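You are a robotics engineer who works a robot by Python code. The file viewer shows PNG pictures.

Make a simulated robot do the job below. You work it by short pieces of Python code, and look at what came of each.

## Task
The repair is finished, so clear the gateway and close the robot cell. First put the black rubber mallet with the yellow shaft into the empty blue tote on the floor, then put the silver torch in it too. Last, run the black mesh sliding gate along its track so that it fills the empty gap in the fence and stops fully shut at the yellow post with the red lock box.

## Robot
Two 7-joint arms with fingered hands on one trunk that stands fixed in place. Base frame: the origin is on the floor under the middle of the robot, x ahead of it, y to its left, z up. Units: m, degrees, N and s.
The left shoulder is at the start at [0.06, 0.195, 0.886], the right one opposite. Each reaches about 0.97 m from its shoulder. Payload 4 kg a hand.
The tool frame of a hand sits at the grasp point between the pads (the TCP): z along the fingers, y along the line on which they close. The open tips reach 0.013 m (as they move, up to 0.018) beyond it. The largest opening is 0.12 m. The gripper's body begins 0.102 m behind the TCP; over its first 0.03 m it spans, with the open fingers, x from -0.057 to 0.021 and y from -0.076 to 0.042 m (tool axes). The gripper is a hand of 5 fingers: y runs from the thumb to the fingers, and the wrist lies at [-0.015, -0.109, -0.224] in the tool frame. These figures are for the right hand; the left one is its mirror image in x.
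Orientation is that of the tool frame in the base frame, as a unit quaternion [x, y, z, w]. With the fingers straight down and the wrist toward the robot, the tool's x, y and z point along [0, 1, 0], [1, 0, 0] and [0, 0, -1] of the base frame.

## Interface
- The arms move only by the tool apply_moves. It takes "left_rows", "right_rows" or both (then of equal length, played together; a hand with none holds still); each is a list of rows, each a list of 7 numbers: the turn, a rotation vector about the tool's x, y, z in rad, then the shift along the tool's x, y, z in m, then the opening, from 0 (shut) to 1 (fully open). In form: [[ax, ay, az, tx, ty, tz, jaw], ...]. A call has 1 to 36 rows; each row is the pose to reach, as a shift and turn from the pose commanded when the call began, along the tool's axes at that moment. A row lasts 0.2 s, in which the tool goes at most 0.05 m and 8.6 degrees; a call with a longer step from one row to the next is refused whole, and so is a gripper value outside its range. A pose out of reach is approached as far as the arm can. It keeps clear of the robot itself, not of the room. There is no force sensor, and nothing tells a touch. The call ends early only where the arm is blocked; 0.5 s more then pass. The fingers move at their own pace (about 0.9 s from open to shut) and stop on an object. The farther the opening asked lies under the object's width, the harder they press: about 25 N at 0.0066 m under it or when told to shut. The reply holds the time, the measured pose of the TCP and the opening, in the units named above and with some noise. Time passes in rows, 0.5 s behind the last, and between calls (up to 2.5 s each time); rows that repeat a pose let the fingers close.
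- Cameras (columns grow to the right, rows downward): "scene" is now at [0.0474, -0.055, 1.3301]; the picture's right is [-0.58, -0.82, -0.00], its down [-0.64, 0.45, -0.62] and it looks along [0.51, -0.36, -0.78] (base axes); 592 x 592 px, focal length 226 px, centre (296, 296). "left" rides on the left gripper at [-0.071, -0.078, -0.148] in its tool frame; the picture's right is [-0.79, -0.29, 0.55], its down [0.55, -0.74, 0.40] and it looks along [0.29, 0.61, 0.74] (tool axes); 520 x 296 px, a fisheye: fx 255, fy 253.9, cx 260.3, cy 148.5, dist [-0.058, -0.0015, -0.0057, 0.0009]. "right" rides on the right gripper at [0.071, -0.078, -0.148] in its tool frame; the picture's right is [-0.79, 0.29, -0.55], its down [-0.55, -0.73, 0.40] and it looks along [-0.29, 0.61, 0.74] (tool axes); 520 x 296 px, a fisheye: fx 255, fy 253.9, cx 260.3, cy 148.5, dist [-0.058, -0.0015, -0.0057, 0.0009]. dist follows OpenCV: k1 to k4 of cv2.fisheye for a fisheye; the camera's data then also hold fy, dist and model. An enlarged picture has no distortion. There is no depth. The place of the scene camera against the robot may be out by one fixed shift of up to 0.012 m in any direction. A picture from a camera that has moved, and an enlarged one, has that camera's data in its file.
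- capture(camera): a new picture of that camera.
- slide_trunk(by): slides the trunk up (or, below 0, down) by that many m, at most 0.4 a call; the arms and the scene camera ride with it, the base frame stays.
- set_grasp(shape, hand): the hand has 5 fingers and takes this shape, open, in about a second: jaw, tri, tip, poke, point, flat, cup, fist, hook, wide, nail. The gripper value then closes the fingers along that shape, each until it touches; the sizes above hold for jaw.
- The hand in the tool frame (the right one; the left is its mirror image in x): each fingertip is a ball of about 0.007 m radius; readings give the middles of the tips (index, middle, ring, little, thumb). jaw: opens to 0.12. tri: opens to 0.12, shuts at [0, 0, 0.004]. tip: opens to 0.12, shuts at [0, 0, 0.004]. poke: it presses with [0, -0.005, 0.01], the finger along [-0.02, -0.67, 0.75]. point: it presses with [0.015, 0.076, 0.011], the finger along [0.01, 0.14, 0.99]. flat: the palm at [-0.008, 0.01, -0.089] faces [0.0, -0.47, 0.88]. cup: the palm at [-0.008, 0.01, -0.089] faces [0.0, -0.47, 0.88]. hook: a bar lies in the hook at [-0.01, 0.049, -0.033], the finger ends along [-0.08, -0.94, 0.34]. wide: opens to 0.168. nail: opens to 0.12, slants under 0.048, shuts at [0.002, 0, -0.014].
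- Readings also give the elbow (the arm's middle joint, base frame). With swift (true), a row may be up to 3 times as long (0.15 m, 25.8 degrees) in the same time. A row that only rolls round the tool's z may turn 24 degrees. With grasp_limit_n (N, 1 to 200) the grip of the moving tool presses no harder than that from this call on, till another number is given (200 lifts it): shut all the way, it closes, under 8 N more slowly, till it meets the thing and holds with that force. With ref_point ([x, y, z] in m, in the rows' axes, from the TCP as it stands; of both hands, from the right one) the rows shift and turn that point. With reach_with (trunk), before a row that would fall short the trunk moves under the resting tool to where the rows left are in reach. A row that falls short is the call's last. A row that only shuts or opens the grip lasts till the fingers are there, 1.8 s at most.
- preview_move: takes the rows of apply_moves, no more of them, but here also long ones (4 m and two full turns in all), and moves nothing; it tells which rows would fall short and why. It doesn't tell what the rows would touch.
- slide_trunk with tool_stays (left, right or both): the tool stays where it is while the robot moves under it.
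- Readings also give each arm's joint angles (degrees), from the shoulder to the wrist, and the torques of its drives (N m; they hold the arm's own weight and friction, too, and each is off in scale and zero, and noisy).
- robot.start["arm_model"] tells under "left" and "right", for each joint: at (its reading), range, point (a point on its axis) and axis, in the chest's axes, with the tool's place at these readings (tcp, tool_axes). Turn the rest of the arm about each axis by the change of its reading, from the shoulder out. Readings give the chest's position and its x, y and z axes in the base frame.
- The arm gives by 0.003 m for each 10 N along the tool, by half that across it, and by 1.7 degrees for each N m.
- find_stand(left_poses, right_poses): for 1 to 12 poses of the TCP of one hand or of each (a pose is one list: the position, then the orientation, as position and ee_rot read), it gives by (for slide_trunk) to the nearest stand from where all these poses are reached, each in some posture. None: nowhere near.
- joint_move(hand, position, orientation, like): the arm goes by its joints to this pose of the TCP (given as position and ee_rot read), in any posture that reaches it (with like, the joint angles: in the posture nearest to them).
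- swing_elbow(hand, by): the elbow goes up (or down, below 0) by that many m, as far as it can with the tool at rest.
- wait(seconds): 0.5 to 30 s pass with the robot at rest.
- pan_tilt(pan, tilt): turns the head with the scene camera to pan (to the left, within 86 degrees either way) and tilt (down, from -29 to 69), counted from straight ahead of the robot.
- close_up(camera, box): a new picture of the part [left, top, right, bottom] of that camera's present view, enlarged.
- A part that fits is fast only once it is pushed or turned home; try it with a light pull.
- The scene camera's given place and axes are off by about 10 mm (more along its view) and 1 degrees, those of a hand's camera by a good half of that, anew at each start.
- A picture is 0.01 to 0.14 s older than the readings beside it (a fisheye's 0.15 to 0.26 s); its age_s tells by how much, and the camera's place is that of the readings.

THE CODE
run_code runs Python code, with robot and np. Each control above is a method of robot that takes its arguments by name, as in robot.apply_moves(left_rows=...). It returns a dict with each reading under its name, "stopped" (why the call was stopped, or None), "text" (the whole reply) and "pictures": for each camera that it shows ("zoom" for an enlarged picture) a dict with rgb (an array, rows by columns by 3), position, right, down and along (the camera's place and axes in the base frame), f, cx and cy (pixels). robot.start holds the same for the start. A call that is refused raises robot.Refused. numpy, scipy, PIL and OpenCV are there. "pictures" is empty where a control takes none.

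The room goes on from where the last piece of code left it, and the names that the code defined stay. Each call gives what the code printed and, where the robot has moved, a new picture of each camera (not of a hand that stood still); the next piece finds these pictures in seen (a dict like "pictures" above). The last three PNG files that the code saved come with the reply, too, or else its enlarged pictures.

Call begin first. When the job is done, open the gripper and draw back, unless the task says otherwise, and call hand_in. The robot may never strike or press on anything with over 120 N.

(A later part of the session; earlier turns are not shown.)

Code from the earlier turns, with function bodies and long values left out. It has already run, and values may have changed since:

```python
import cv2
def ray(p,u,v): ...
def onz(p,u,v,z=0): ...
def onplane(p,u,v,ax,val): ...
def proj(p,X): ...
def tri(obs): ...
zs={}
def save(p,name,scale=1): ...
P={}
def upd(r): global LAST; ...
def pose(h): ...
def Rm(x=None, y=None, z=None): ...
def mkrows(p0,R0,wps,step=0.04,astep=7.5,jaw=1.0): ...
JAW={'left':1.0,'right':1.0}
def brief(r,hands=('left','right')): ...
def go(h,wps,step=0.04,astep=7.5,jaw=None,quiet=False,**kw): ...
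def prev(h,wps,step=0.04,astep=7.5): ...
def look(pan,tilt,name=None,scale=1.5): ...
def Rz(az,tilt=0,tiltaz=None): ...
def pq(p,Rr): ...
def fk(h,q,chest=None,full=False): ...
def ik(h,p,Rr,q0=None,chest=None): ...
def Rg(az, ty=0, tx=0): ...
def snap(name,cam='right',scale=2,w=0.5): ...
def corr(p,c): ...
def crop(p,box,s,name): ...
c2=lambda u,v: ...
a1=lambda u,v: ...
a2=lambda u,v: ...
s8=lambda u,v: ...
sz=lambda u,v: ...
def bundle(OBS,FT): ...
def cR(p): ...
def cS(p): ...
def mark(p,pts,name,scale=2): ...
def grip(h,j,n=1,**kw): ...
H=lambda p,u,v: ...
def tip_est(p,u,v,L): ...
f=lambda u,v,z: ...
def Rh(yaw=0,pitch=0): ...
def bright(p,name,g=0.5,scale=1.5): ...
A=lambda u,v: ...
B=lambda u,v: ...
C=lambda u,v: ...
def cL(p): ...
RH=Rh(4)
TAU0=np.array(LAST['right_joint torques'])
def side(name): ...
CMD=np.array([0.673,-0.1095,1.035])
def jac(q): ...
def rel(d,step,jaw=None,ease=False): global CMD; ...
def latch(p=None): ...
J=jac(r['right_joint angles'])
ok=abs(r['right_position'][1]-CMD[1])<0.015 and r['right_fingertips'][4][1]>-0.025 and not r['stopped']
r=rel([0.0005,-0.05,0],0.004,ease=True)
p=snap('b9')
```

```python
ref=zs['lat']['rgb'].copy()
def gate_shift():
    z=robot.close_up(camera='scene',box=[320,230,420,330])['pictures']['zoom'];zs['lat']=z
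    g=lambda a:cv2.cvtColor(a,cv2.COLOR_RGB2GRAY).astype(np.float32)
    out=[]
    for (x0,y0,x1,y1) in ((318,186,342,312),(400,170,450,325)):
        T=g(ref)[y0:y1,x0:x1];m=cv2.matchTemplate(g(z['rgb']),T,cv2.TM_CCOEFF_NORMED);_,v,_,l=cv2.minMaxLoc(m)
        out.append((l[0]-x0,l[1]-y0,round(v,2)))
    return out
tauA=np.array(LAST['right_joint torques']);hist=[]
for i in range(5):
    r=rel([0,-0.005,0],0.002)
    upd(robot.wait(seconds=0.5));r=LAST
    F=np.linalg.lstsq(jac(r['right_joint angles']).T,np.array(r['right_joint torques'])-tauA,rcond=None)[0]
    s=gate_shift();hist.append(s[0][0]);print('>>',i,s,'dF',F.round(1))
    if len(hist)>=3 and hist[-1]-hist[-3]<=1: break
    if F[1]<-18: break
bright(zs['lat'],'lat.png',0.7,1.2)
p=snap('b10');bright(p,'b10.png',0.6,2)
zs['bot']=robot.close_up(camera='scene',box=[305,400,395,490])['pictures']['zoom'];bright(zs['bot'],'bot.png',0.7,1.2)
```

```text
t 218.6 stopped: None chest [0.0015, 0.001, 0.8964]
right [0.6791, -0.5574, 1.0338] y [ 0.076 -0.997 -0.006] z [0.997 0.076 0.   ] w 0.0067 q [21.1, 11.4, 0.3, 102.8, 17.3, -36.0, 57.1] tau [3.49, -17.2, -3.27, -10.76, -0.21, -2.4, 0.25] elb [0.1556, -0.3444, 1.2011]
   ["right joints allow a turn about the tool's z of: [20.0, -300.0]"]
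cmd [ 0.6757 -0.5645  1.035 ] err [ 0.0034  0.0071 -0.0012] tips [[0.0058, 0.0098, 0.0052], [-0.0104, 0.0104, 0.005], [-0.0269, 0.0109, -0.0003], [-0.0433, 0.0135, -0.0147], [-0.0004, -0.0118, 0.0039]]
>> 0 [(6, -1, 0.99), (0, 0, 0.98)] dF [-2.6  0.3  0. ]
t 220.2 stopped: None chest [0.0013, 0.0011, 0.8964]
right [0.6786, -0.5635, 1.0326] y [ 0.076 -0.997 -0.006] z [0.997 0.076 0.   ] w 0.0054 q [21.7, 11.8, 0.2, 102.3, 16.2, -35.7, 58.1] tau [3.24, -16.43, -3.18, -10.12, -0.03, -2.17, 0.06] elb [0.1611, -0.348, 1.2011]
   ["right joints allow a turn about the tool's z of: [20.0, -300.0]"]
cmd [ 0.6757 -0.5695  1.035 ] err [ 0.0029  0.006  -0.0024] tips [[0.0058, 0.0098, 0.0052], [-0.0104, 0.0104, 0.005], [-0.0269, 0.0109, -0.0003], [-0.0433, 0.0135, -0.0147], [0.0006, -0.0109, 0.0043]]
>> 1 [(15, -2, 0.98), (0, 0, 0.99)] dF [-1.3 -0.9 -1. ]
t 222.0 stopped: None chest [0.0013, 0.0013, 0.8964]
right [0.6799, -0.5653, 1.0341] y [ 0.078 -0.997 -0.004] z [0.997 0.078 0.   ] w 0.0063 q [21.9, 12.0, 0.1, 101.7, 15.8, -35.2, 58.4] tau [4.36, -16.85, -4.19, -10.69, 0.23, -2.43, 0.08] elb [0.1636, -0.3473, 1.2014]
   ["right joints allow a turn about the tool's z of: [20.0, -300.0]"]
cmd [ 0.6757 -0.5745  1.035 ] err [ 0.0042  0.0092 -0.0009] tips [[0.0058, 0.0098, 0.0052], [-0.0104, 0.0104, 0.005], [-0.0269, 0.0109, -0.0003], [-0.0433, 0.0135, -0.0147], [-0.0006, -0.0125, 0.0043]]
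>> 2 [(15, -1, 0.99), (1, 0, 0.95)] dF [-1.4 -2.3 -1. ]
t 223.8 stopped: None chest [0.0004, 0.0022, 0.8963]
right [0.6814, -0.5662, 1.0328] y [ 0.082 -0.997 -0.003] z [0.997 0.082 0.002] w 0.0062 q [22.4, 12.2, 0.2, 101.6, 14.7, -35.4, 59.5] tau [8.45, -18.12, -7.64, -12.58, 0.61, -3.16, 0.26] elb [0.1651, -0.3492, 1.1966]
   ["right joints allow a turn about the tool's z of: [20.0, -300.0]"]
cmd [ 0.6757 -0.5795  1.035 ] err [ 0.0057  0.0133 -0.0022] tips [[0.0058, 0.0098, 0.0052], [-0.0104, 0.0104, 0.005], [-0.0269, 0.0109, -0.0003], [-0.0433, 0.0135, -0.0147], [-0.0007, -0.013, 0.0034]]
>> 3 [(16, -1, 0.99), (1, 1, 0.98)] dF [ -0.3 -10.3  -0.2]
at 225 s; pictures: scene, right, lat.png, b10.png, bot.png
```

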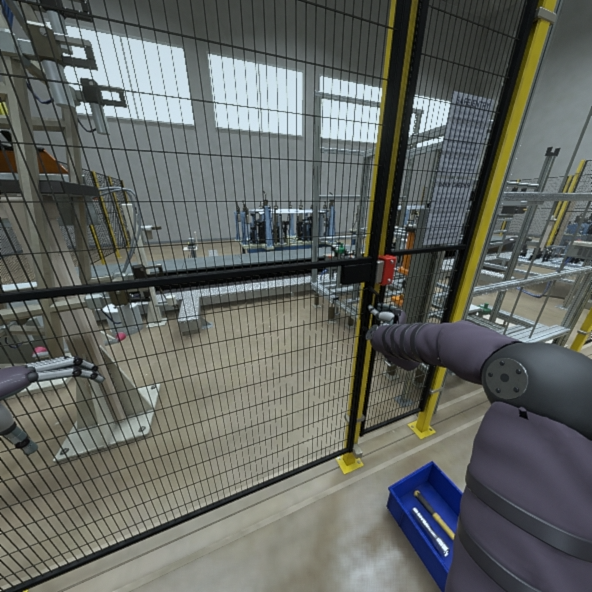

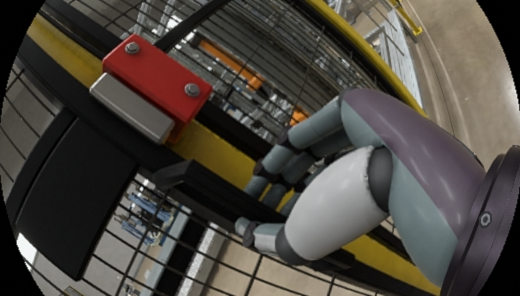

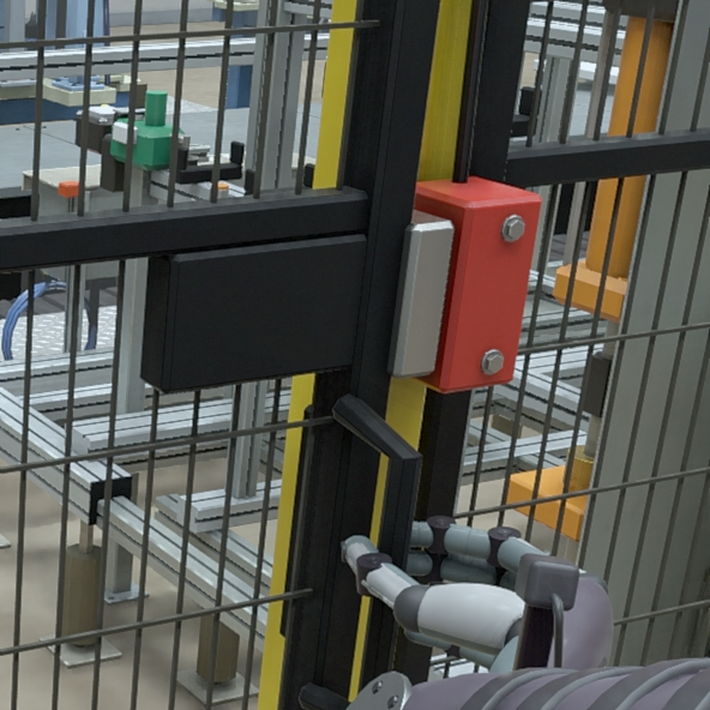

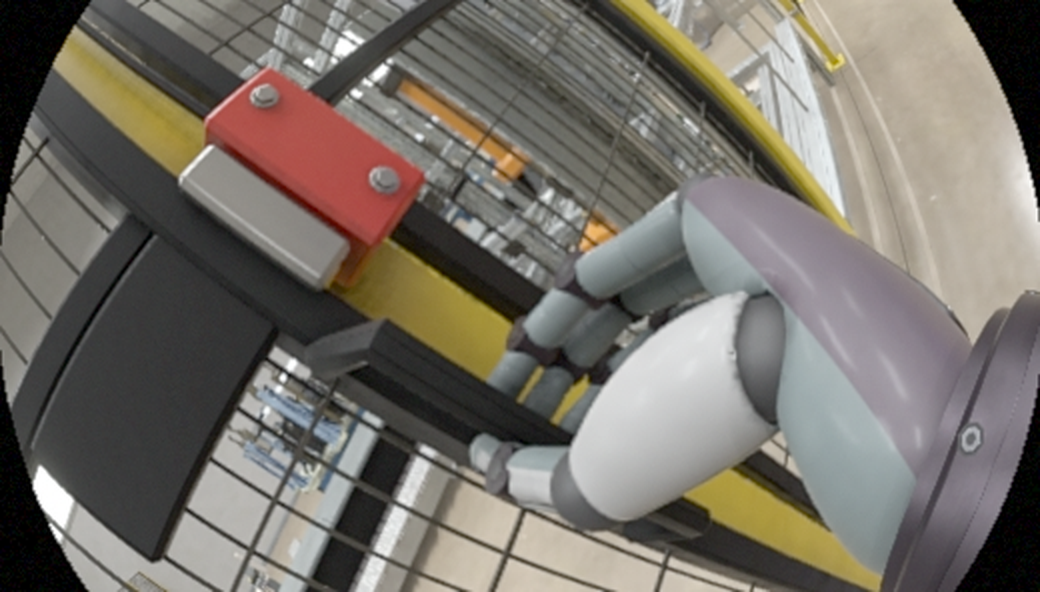

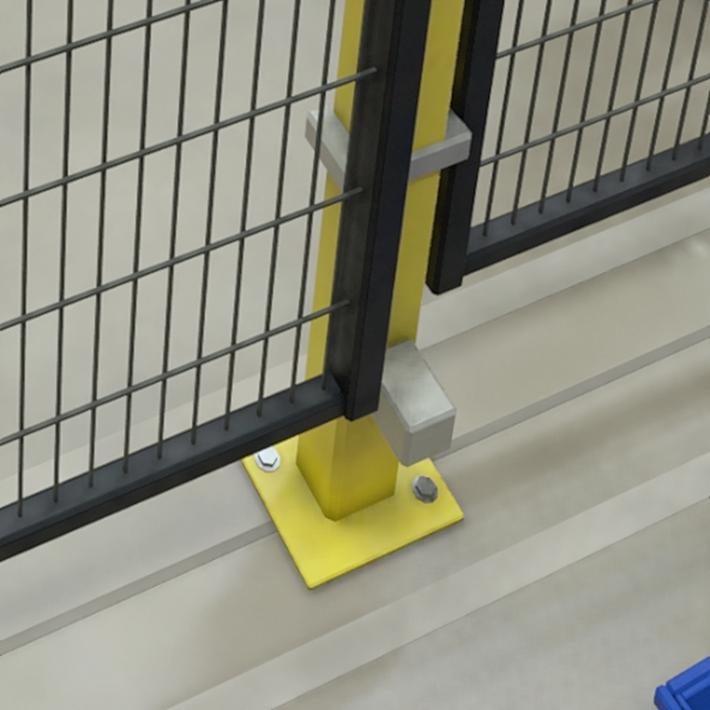

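```python
rows=[[0,0,0,*[float(x) for x in RH.inv().apply([0,dy,0])],j] for dy,j in ((0.001,0.12),(0.002,0.22),(0.004,0.34),(0.006,0.46),(0.008,0.58),(0.01,0.65),(0.011,0.65))]
r=upd(robot.apply_moves(right_rows=rows));JAW['right']=0.65;CMD=CMD+[0,0.011,0];brief(r,('right',));print(r['right_fingertips'])
print(gate_shift())
r=rel([-0.09,0,0],0.012)
print(gate_shift())
# camera on the line y=-0.603, looking along +x
RV=Rh(30,0);cam=RV.apply([0.071,-0.078,-0.148]);tgt=np.array([0.47,-0.603,1.15])-cam;print(tgt)
r=prev('right',[([0.56,-0.57,1.05],Rh(10)),(tgt,RV)])
```

```text
t 226.8 stopped: None chest [0.0018, -0.0, 0.8963]
right [0.6753, -0.5687, 1.0331] y [ 0.072 -0.997 -0.001] z [0.997 0.072 0.004] w 0.0785 q [22.1, 11.8, 0.1, 102.5, 15.5, -36.4, 58.9] tau [-4.86, -15.88, 3.63, -7.74, -1.08, -1.31, -0.01] elb [0.1582, -0.3502, 1.1967]
   ["right joints allow a turn about the tool's z of: [20.0, -300.0]"]
[[0.0066, 0.0466, 0.0049], [-0.0111, 0.0472, 0.005], [-0.0271, 0.0468, -0.0001], [-0.0436, 0.0489, -0.0154], [-0.0005, -0.0467, 0.0038]]
[(13, -3, 0.99), (-1, -1, 0.97)]
t 228.8 stopped: None chest [0.0015, -0.0, 0.8963]
right [0.5868, -0.5683, 1.0331] y [ 0.071 -0.997  0.   ] z [0.997 0.071 0.004] w 0.0785 q [25.4, 0.0, -1.5, 118.3, 6.8, -39.5, 67.2] tau [-2.21, -13.14, 3.42, -7.75, -1.18, -1.2, 0.07] elb [0.0946, -0.3306, 1.219]
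   ["right joints allow a turn about the tool's z of: [30.0, -300.0]"]
cmd [ 0.5857 -0.5685  1.035 ] err [ 0.0011  0.0002 -0.0019] tips [[0.0066, 0.0466, 0.0049], [-0.0111, 0.0472, 0.005], [-0.0271, 0.0468, -0.0001], [-0.0436, 0.0489, -0.0154], [-0.0005, -0.0467, 0.0038]]
[(12, -2, 0.99), (-2, -1, 0.95)]
[ 0.6372 -0.5965  1.079 ]
4 every row is in reach
right fingertips at the last pose, as now bent (base frame): [[0.665, -0.634, 1.084], [0.665, -0.634, 1.067], [0.661, -0.637, 1.051], [0.648, -0.647, 1.035], [0.618, -0.554, 1.078]]
at 229 s; pictures: scene, right, 308_zoom.png, 310_zoom.png
```

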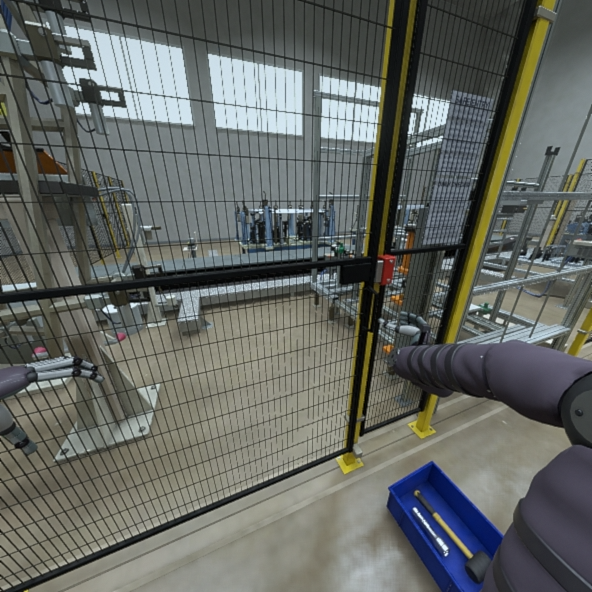

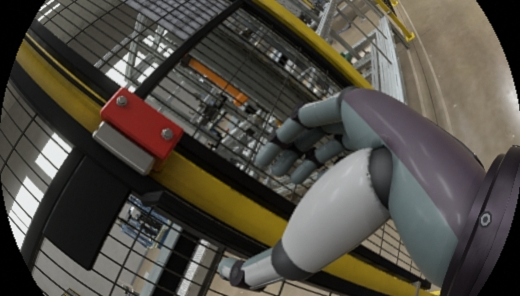

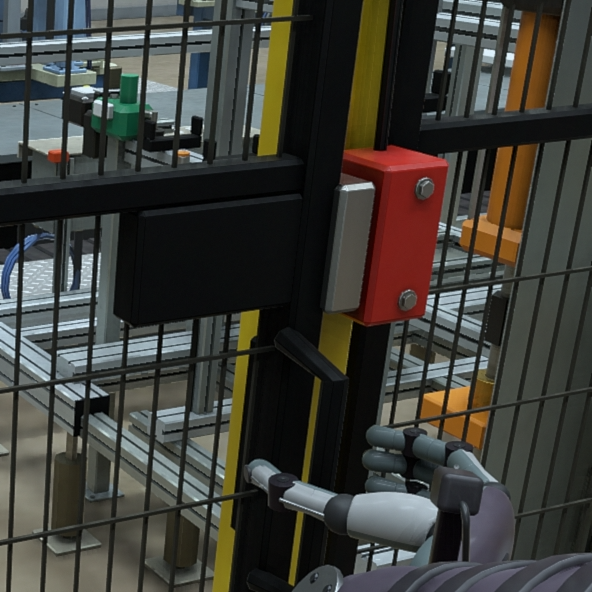

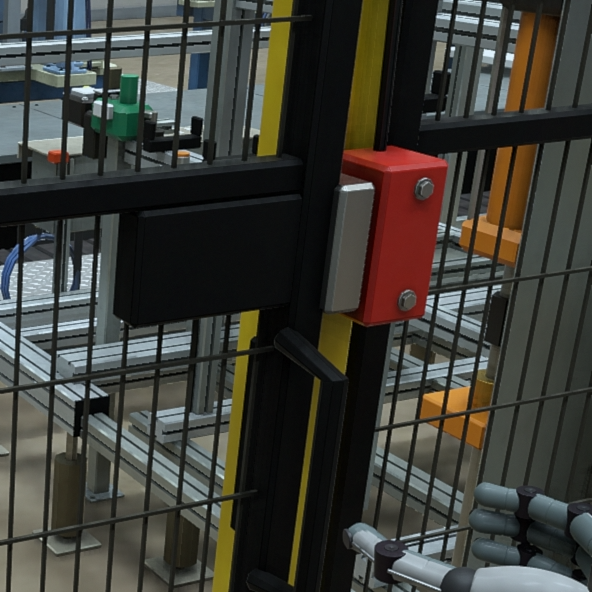

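```python
tgt=np.array([0.40,-0.603,1.155])-cam;print(tgt)
wps=[(tgt,RV)]
r=prev('right',wps)
assert 'every row is in reach' in r['text']
r=go('right',wps,step=0.02,astep=5)
p=snap('b11');c=proj(cR(p),[0.70,-0.603,1.155]);print(c)
box=[int(np.clip(c[0]-50,0,420)),int(np.clip(c[1]-50,0,196))];box+=[box[0]+100,box[1]+100]
zs['gap']=robot.close_up(camera='right',box=box)['pictures']['zoom'];bright(zs['gap'],'gap.png',0.8,1.6)
print(cR(p)['position'])
look(35,15,'h10')
```

```text
[ 0.5672 -0.5965  1.084 ]
4 every row is in reach
right fingertips at the last pose, as now bent (base frame): [[0.595, -0.634, 1.089], [0.595, -0.634, 1.072], [0.591, -0.637, 1.056], [0.578, -0.647, 1.04], [0.548, -0.554, 1.083]]
t 230.5 stopped: None chest [0.0015, -0.0002, 0.8963]
right [0.5663, -0.5978, 1.0824] y [ 0.501 -0.865 -0.003] z [ 0.865  0.501 -0.005] w 0.0786 q [36.4, 3.5, -13.1, 108.5, -65.0, -48.6, 128.1] tau [-2.4, -14.78, 2.7, -8.59, 0.12, -1.17, -0.06] elb [0.1042, -0.3537, 1.2091]
   ["right joints allow a turn about the tool's z of: [20.0, -150.0]"]
[173.8921 146.4867]
[ 0.3981 -0.6064  1.1556]
at 233 s; pictures: scene, right, b11.png, gap.png, h10.png
```

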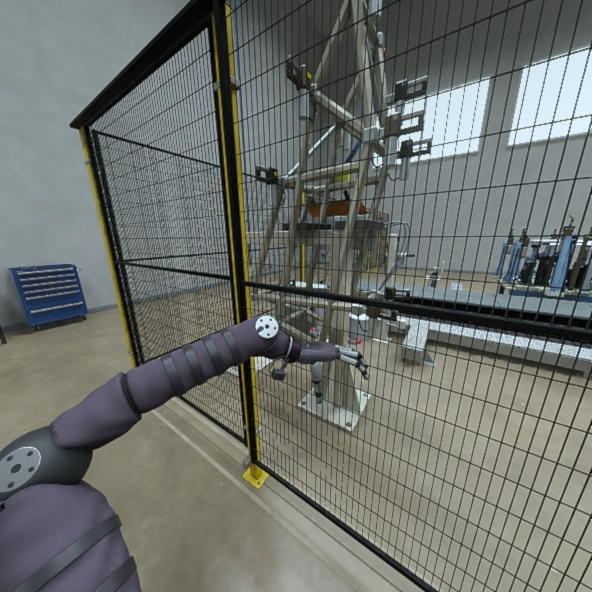

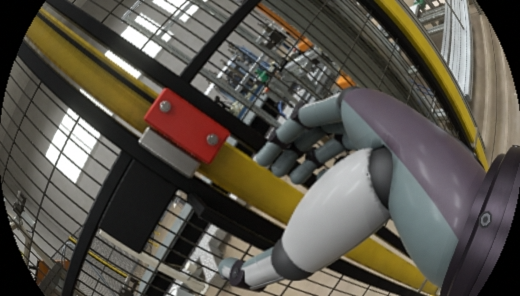

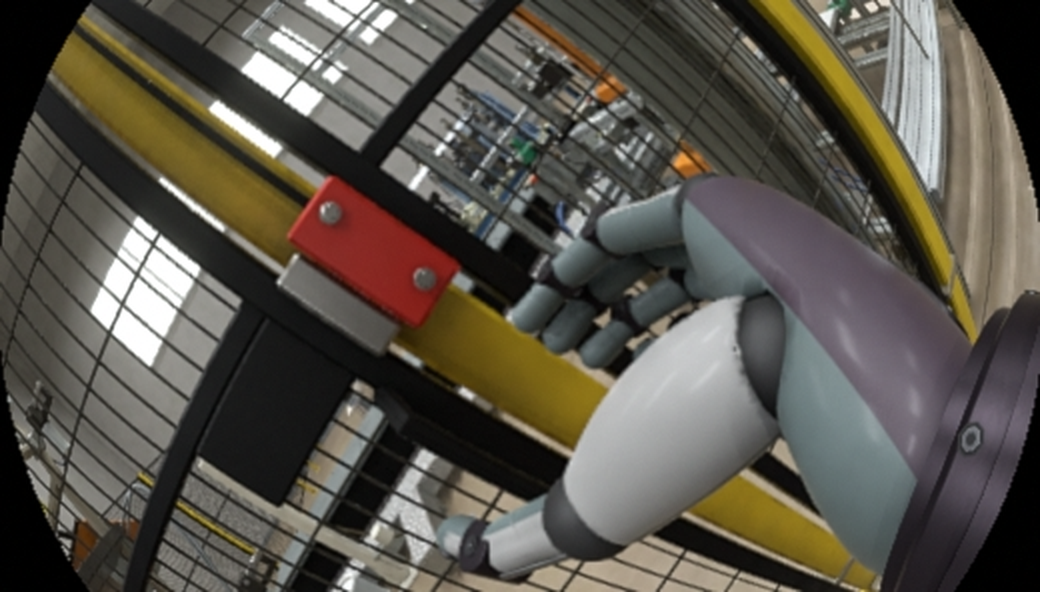

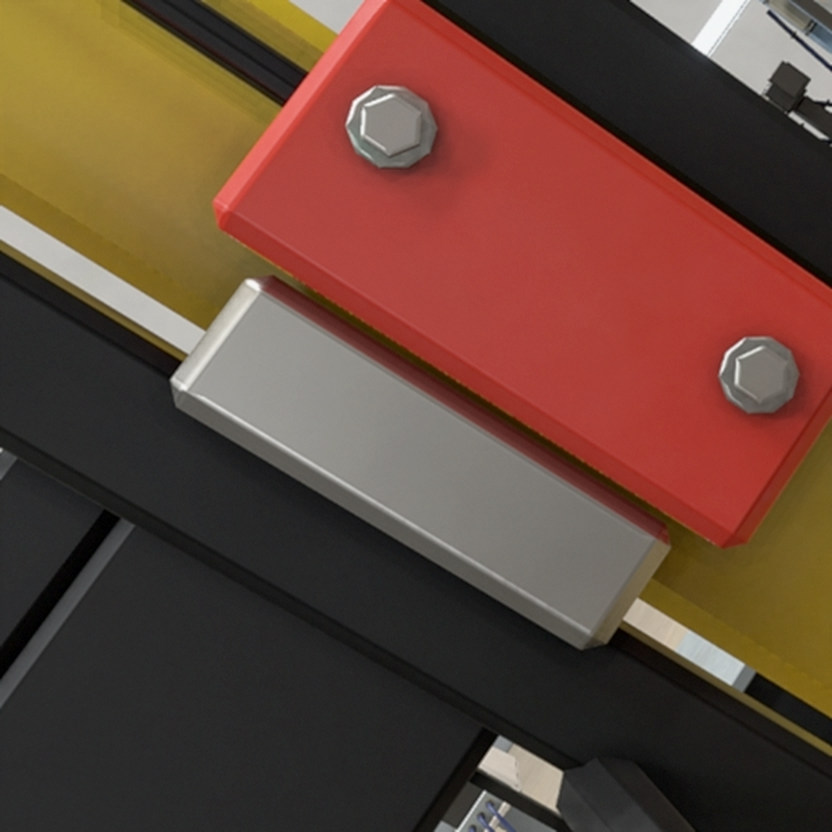

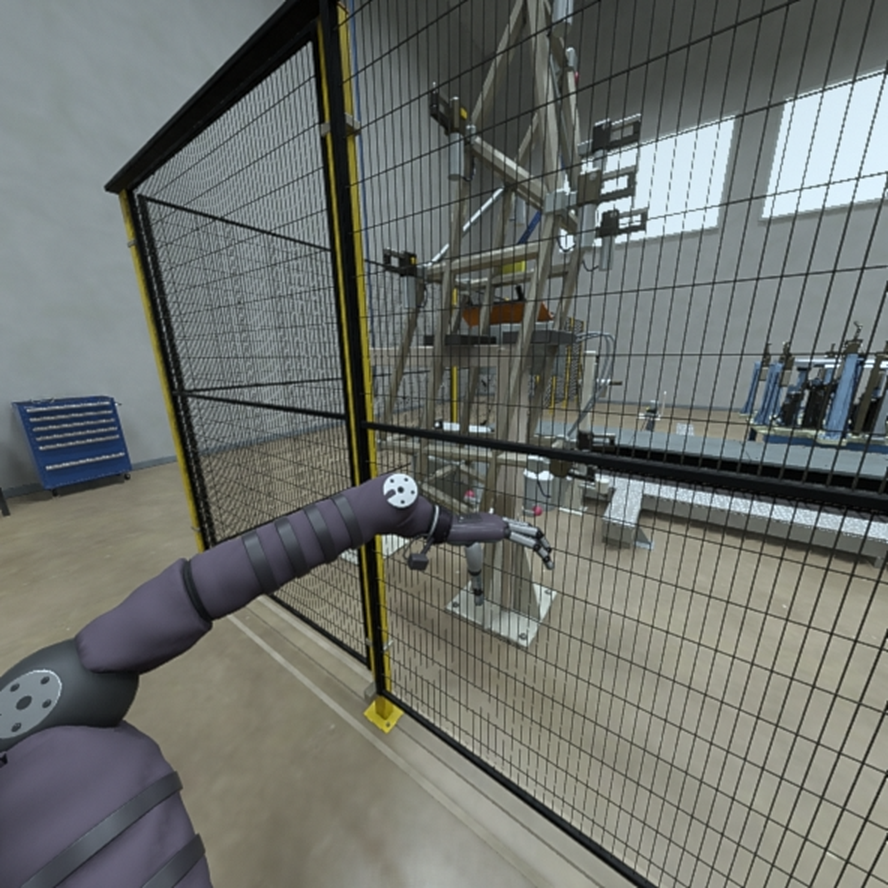

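```python
zs['tr']=robot.close_up(camera='scene',box=[215,420,295,500])['pictures']['zoom'];bright(zs['tr'],'tr.png',0.7,1.2)
look(-38,-29,'h11',1)
p=cS(P['h11']);c=proj(p,[0.73,-0.6,2.2]);print(c)
box=[int(np.clip(c[0]-80,0,430)),int(np.clip(c[1]-80,0,430))];box+=[box[0]+160,box[1]+160]
zs['top']=robot.close_up(camera='scene',box=box)['pictures']['zoom'];bright(zs['top'],'top.png',0.5,1.3)
```

```text
[294.5388 252.9935]
at 234 s; pictures: scene, tr.png, h11.png, top.png
```

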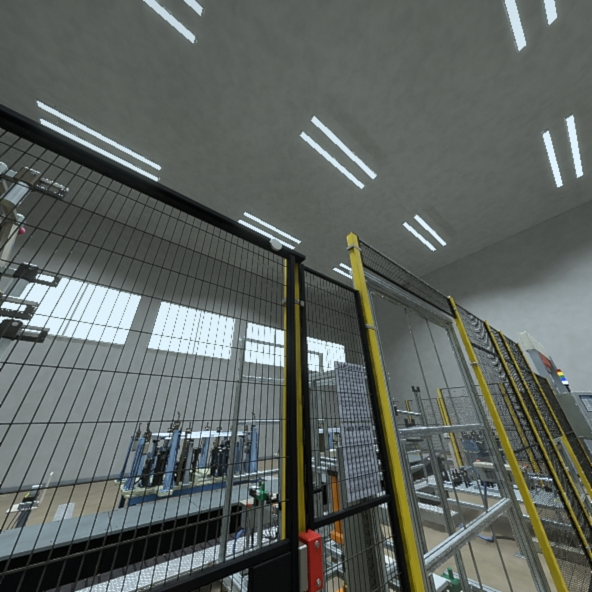

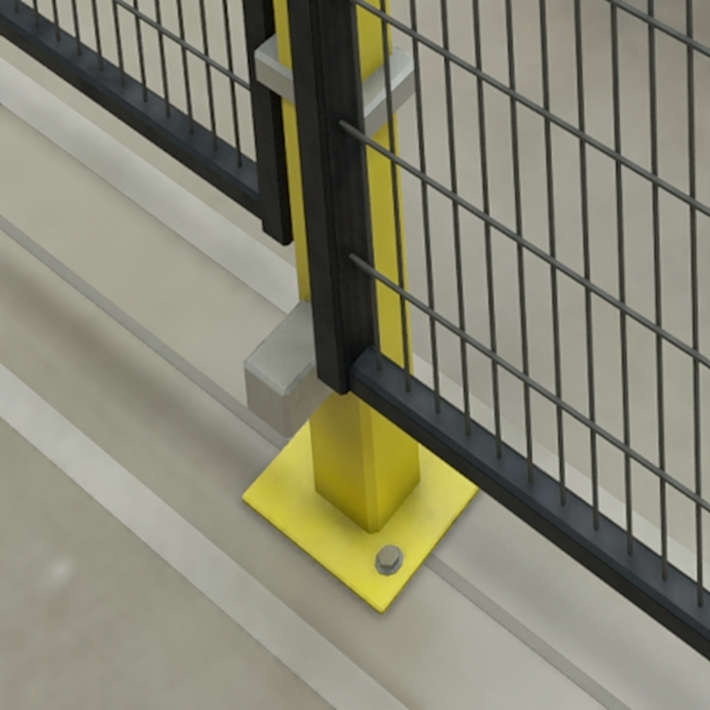

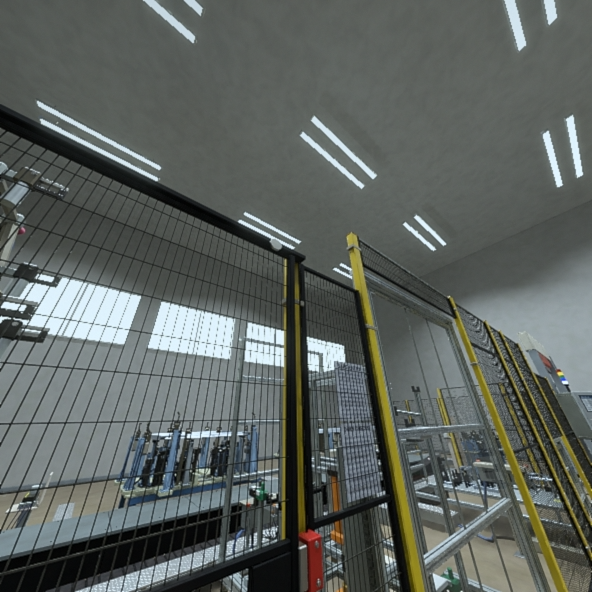

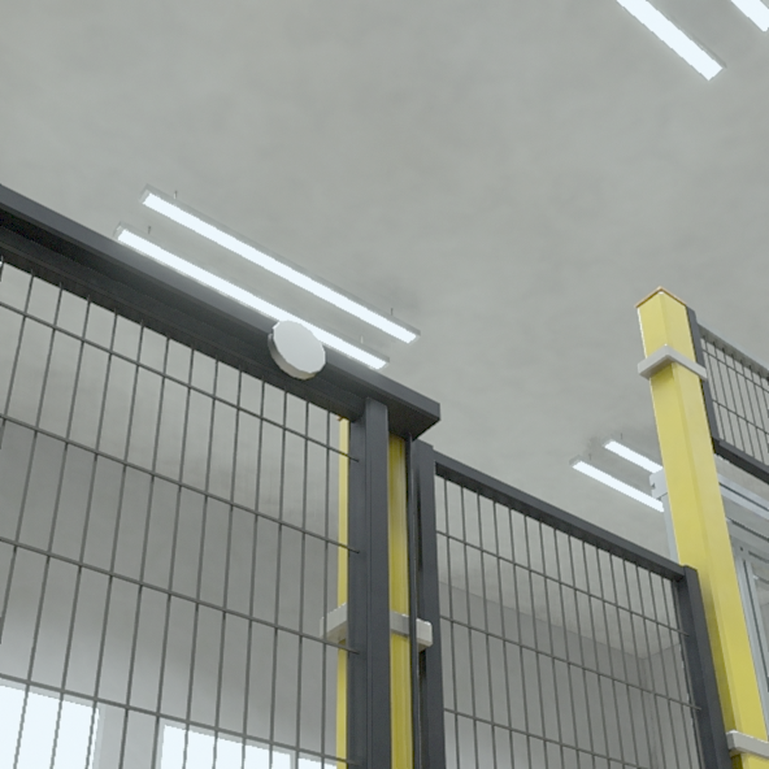

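```python
wr=[([0.46,-0.60,1.04],Rh(5),1.0)];wl=[([0.42,0.30,1.05],Rg(-30,0,15))]
a=prev('right',wr);b=prev('left',wl)
if 'every row is in reach' in a['text']: go('right',wr,step=0.025,astep=5)
if 'every row is in reach' in b['text']: go('left',wl,step=0.025,astep=5)
look(-20,22,'fin')
upd(robot.wait(seconds=3))
print(gate_shift());bright(zs['lat'],'lat.png',0.7,1.2)
zs['ft']=robot.close_up(camera='scene',box=[375,432,535,592])['pictures']['zoom'];save(zs['ft'],'ft.png')
```

```text
4 every row is in reach
right fingertips at the last pose, as now bent (base frame): [[0.47, -0.644, 1.046], [0.471, -0.644, 1.029], [0.466, -0.646, 1.013], [0.45, -0.649, 0.997], [0.461, -0.552, 1.04]]
4 every row is in reach
left fingertips at the last pose, as now bent (base frame): [[0.474, 0.263, 1.062], [0.482, 0.278, 1.062], [0.49, 0.293, 1.067], [0.495, 0.308, 1.084], [0.364, 0.333, 1.03]]
t 236.8 stopped: None chest [0.0006, -0.0008, 0.8969]
right [0.4593, -0.5988, 1.0405] y [ 0.086 -0.996 -0.001] z [0.996 0.086 0.004] w 0.1195 q [36.3, -13.2, -7.4, 132.5, -20.0, -41.7, 88.9] tau [-1.21, -9.76, 3.73, -8.49, -0.74, -1.3, -0.03] elb [0.0201, -0.295, 1.2358]
   ["right joints allow a turn about the tool's z of: [180.0, -300.0]"]
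t 239.1 stopped: None chest [0.0, -0.0005, 0.8953]
left [0.4204, 0.3024, 1.0509] y [ 0.84  -0.479  0.255] z [ 0.219 -0.132 -0.967] w 0.1197 q [-40.5, -35.4, -22.4, 116.8, -19.4, 52.3, -15.4] tau [-1.3, 5.7, 5.77, -7.73, -0.44, -1.09, -0.08] elb [-0.065, 0.4166, 1.1424]
   ["left joints allow a turn about the tool's z of: [110.0, -180.0]"]
[(14, -3, 0.99), (0, -1, 0.93)]
at 244 s; pictures: scene, right, left, fin.png, lat.png, ft.png
```

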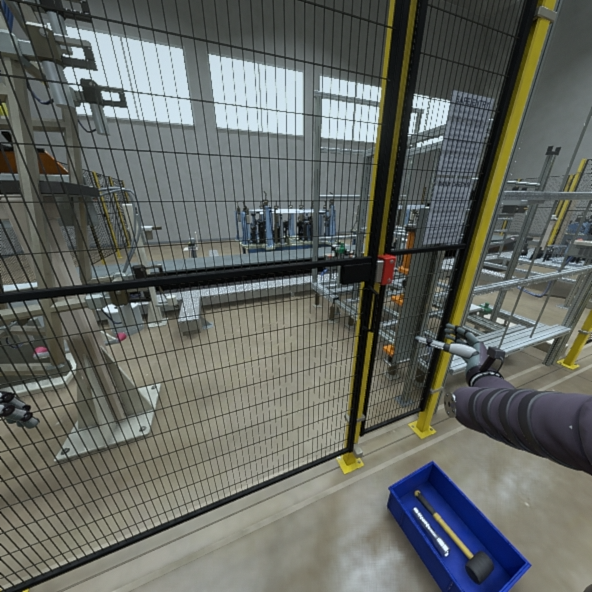

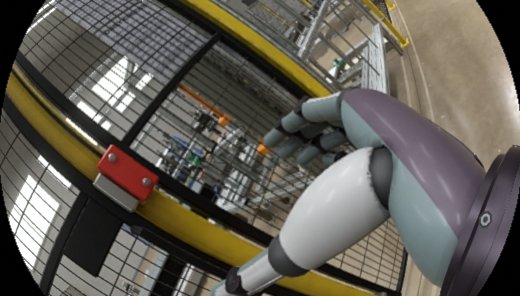

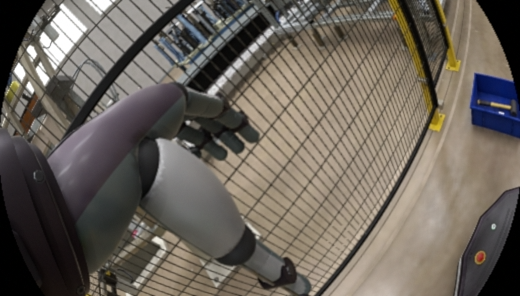

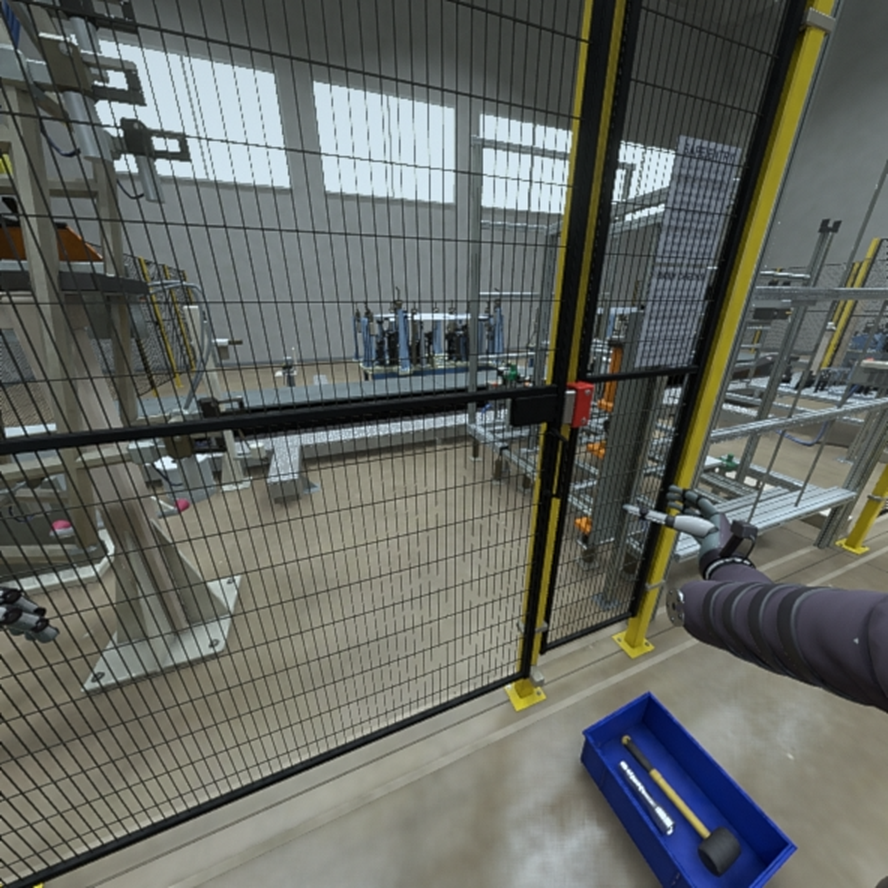

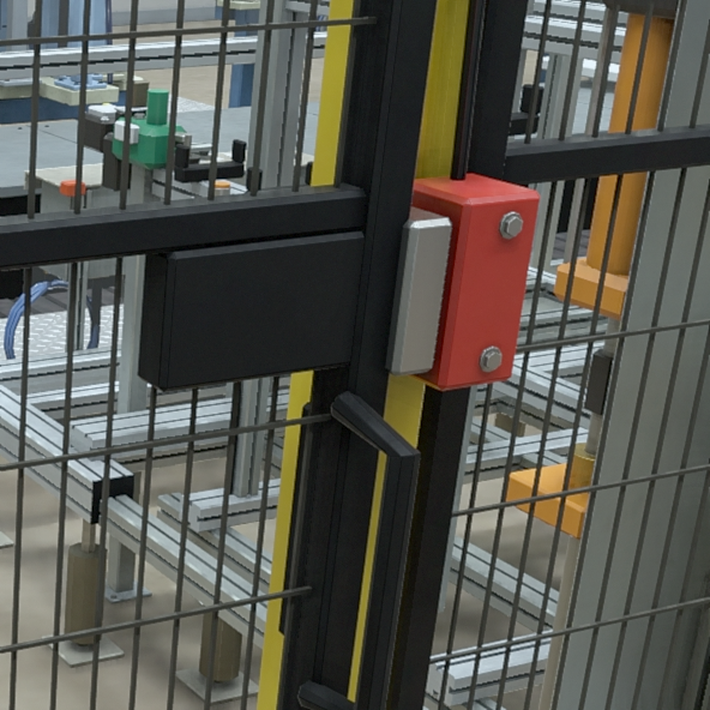

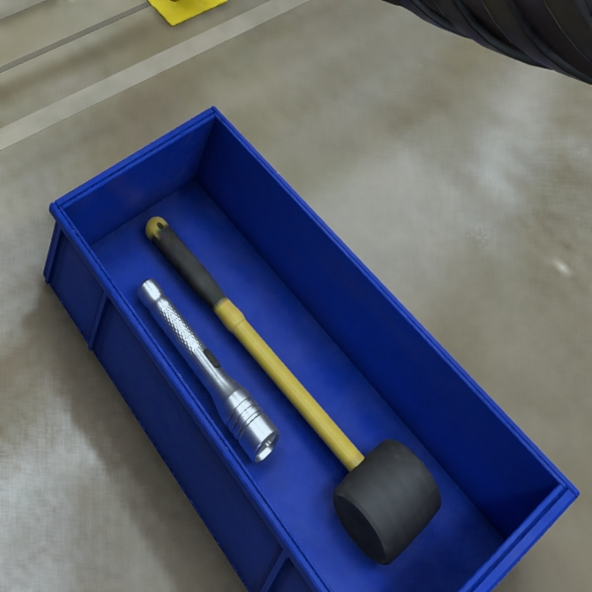

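Request:
hand_in()

```text
Handed in.
```

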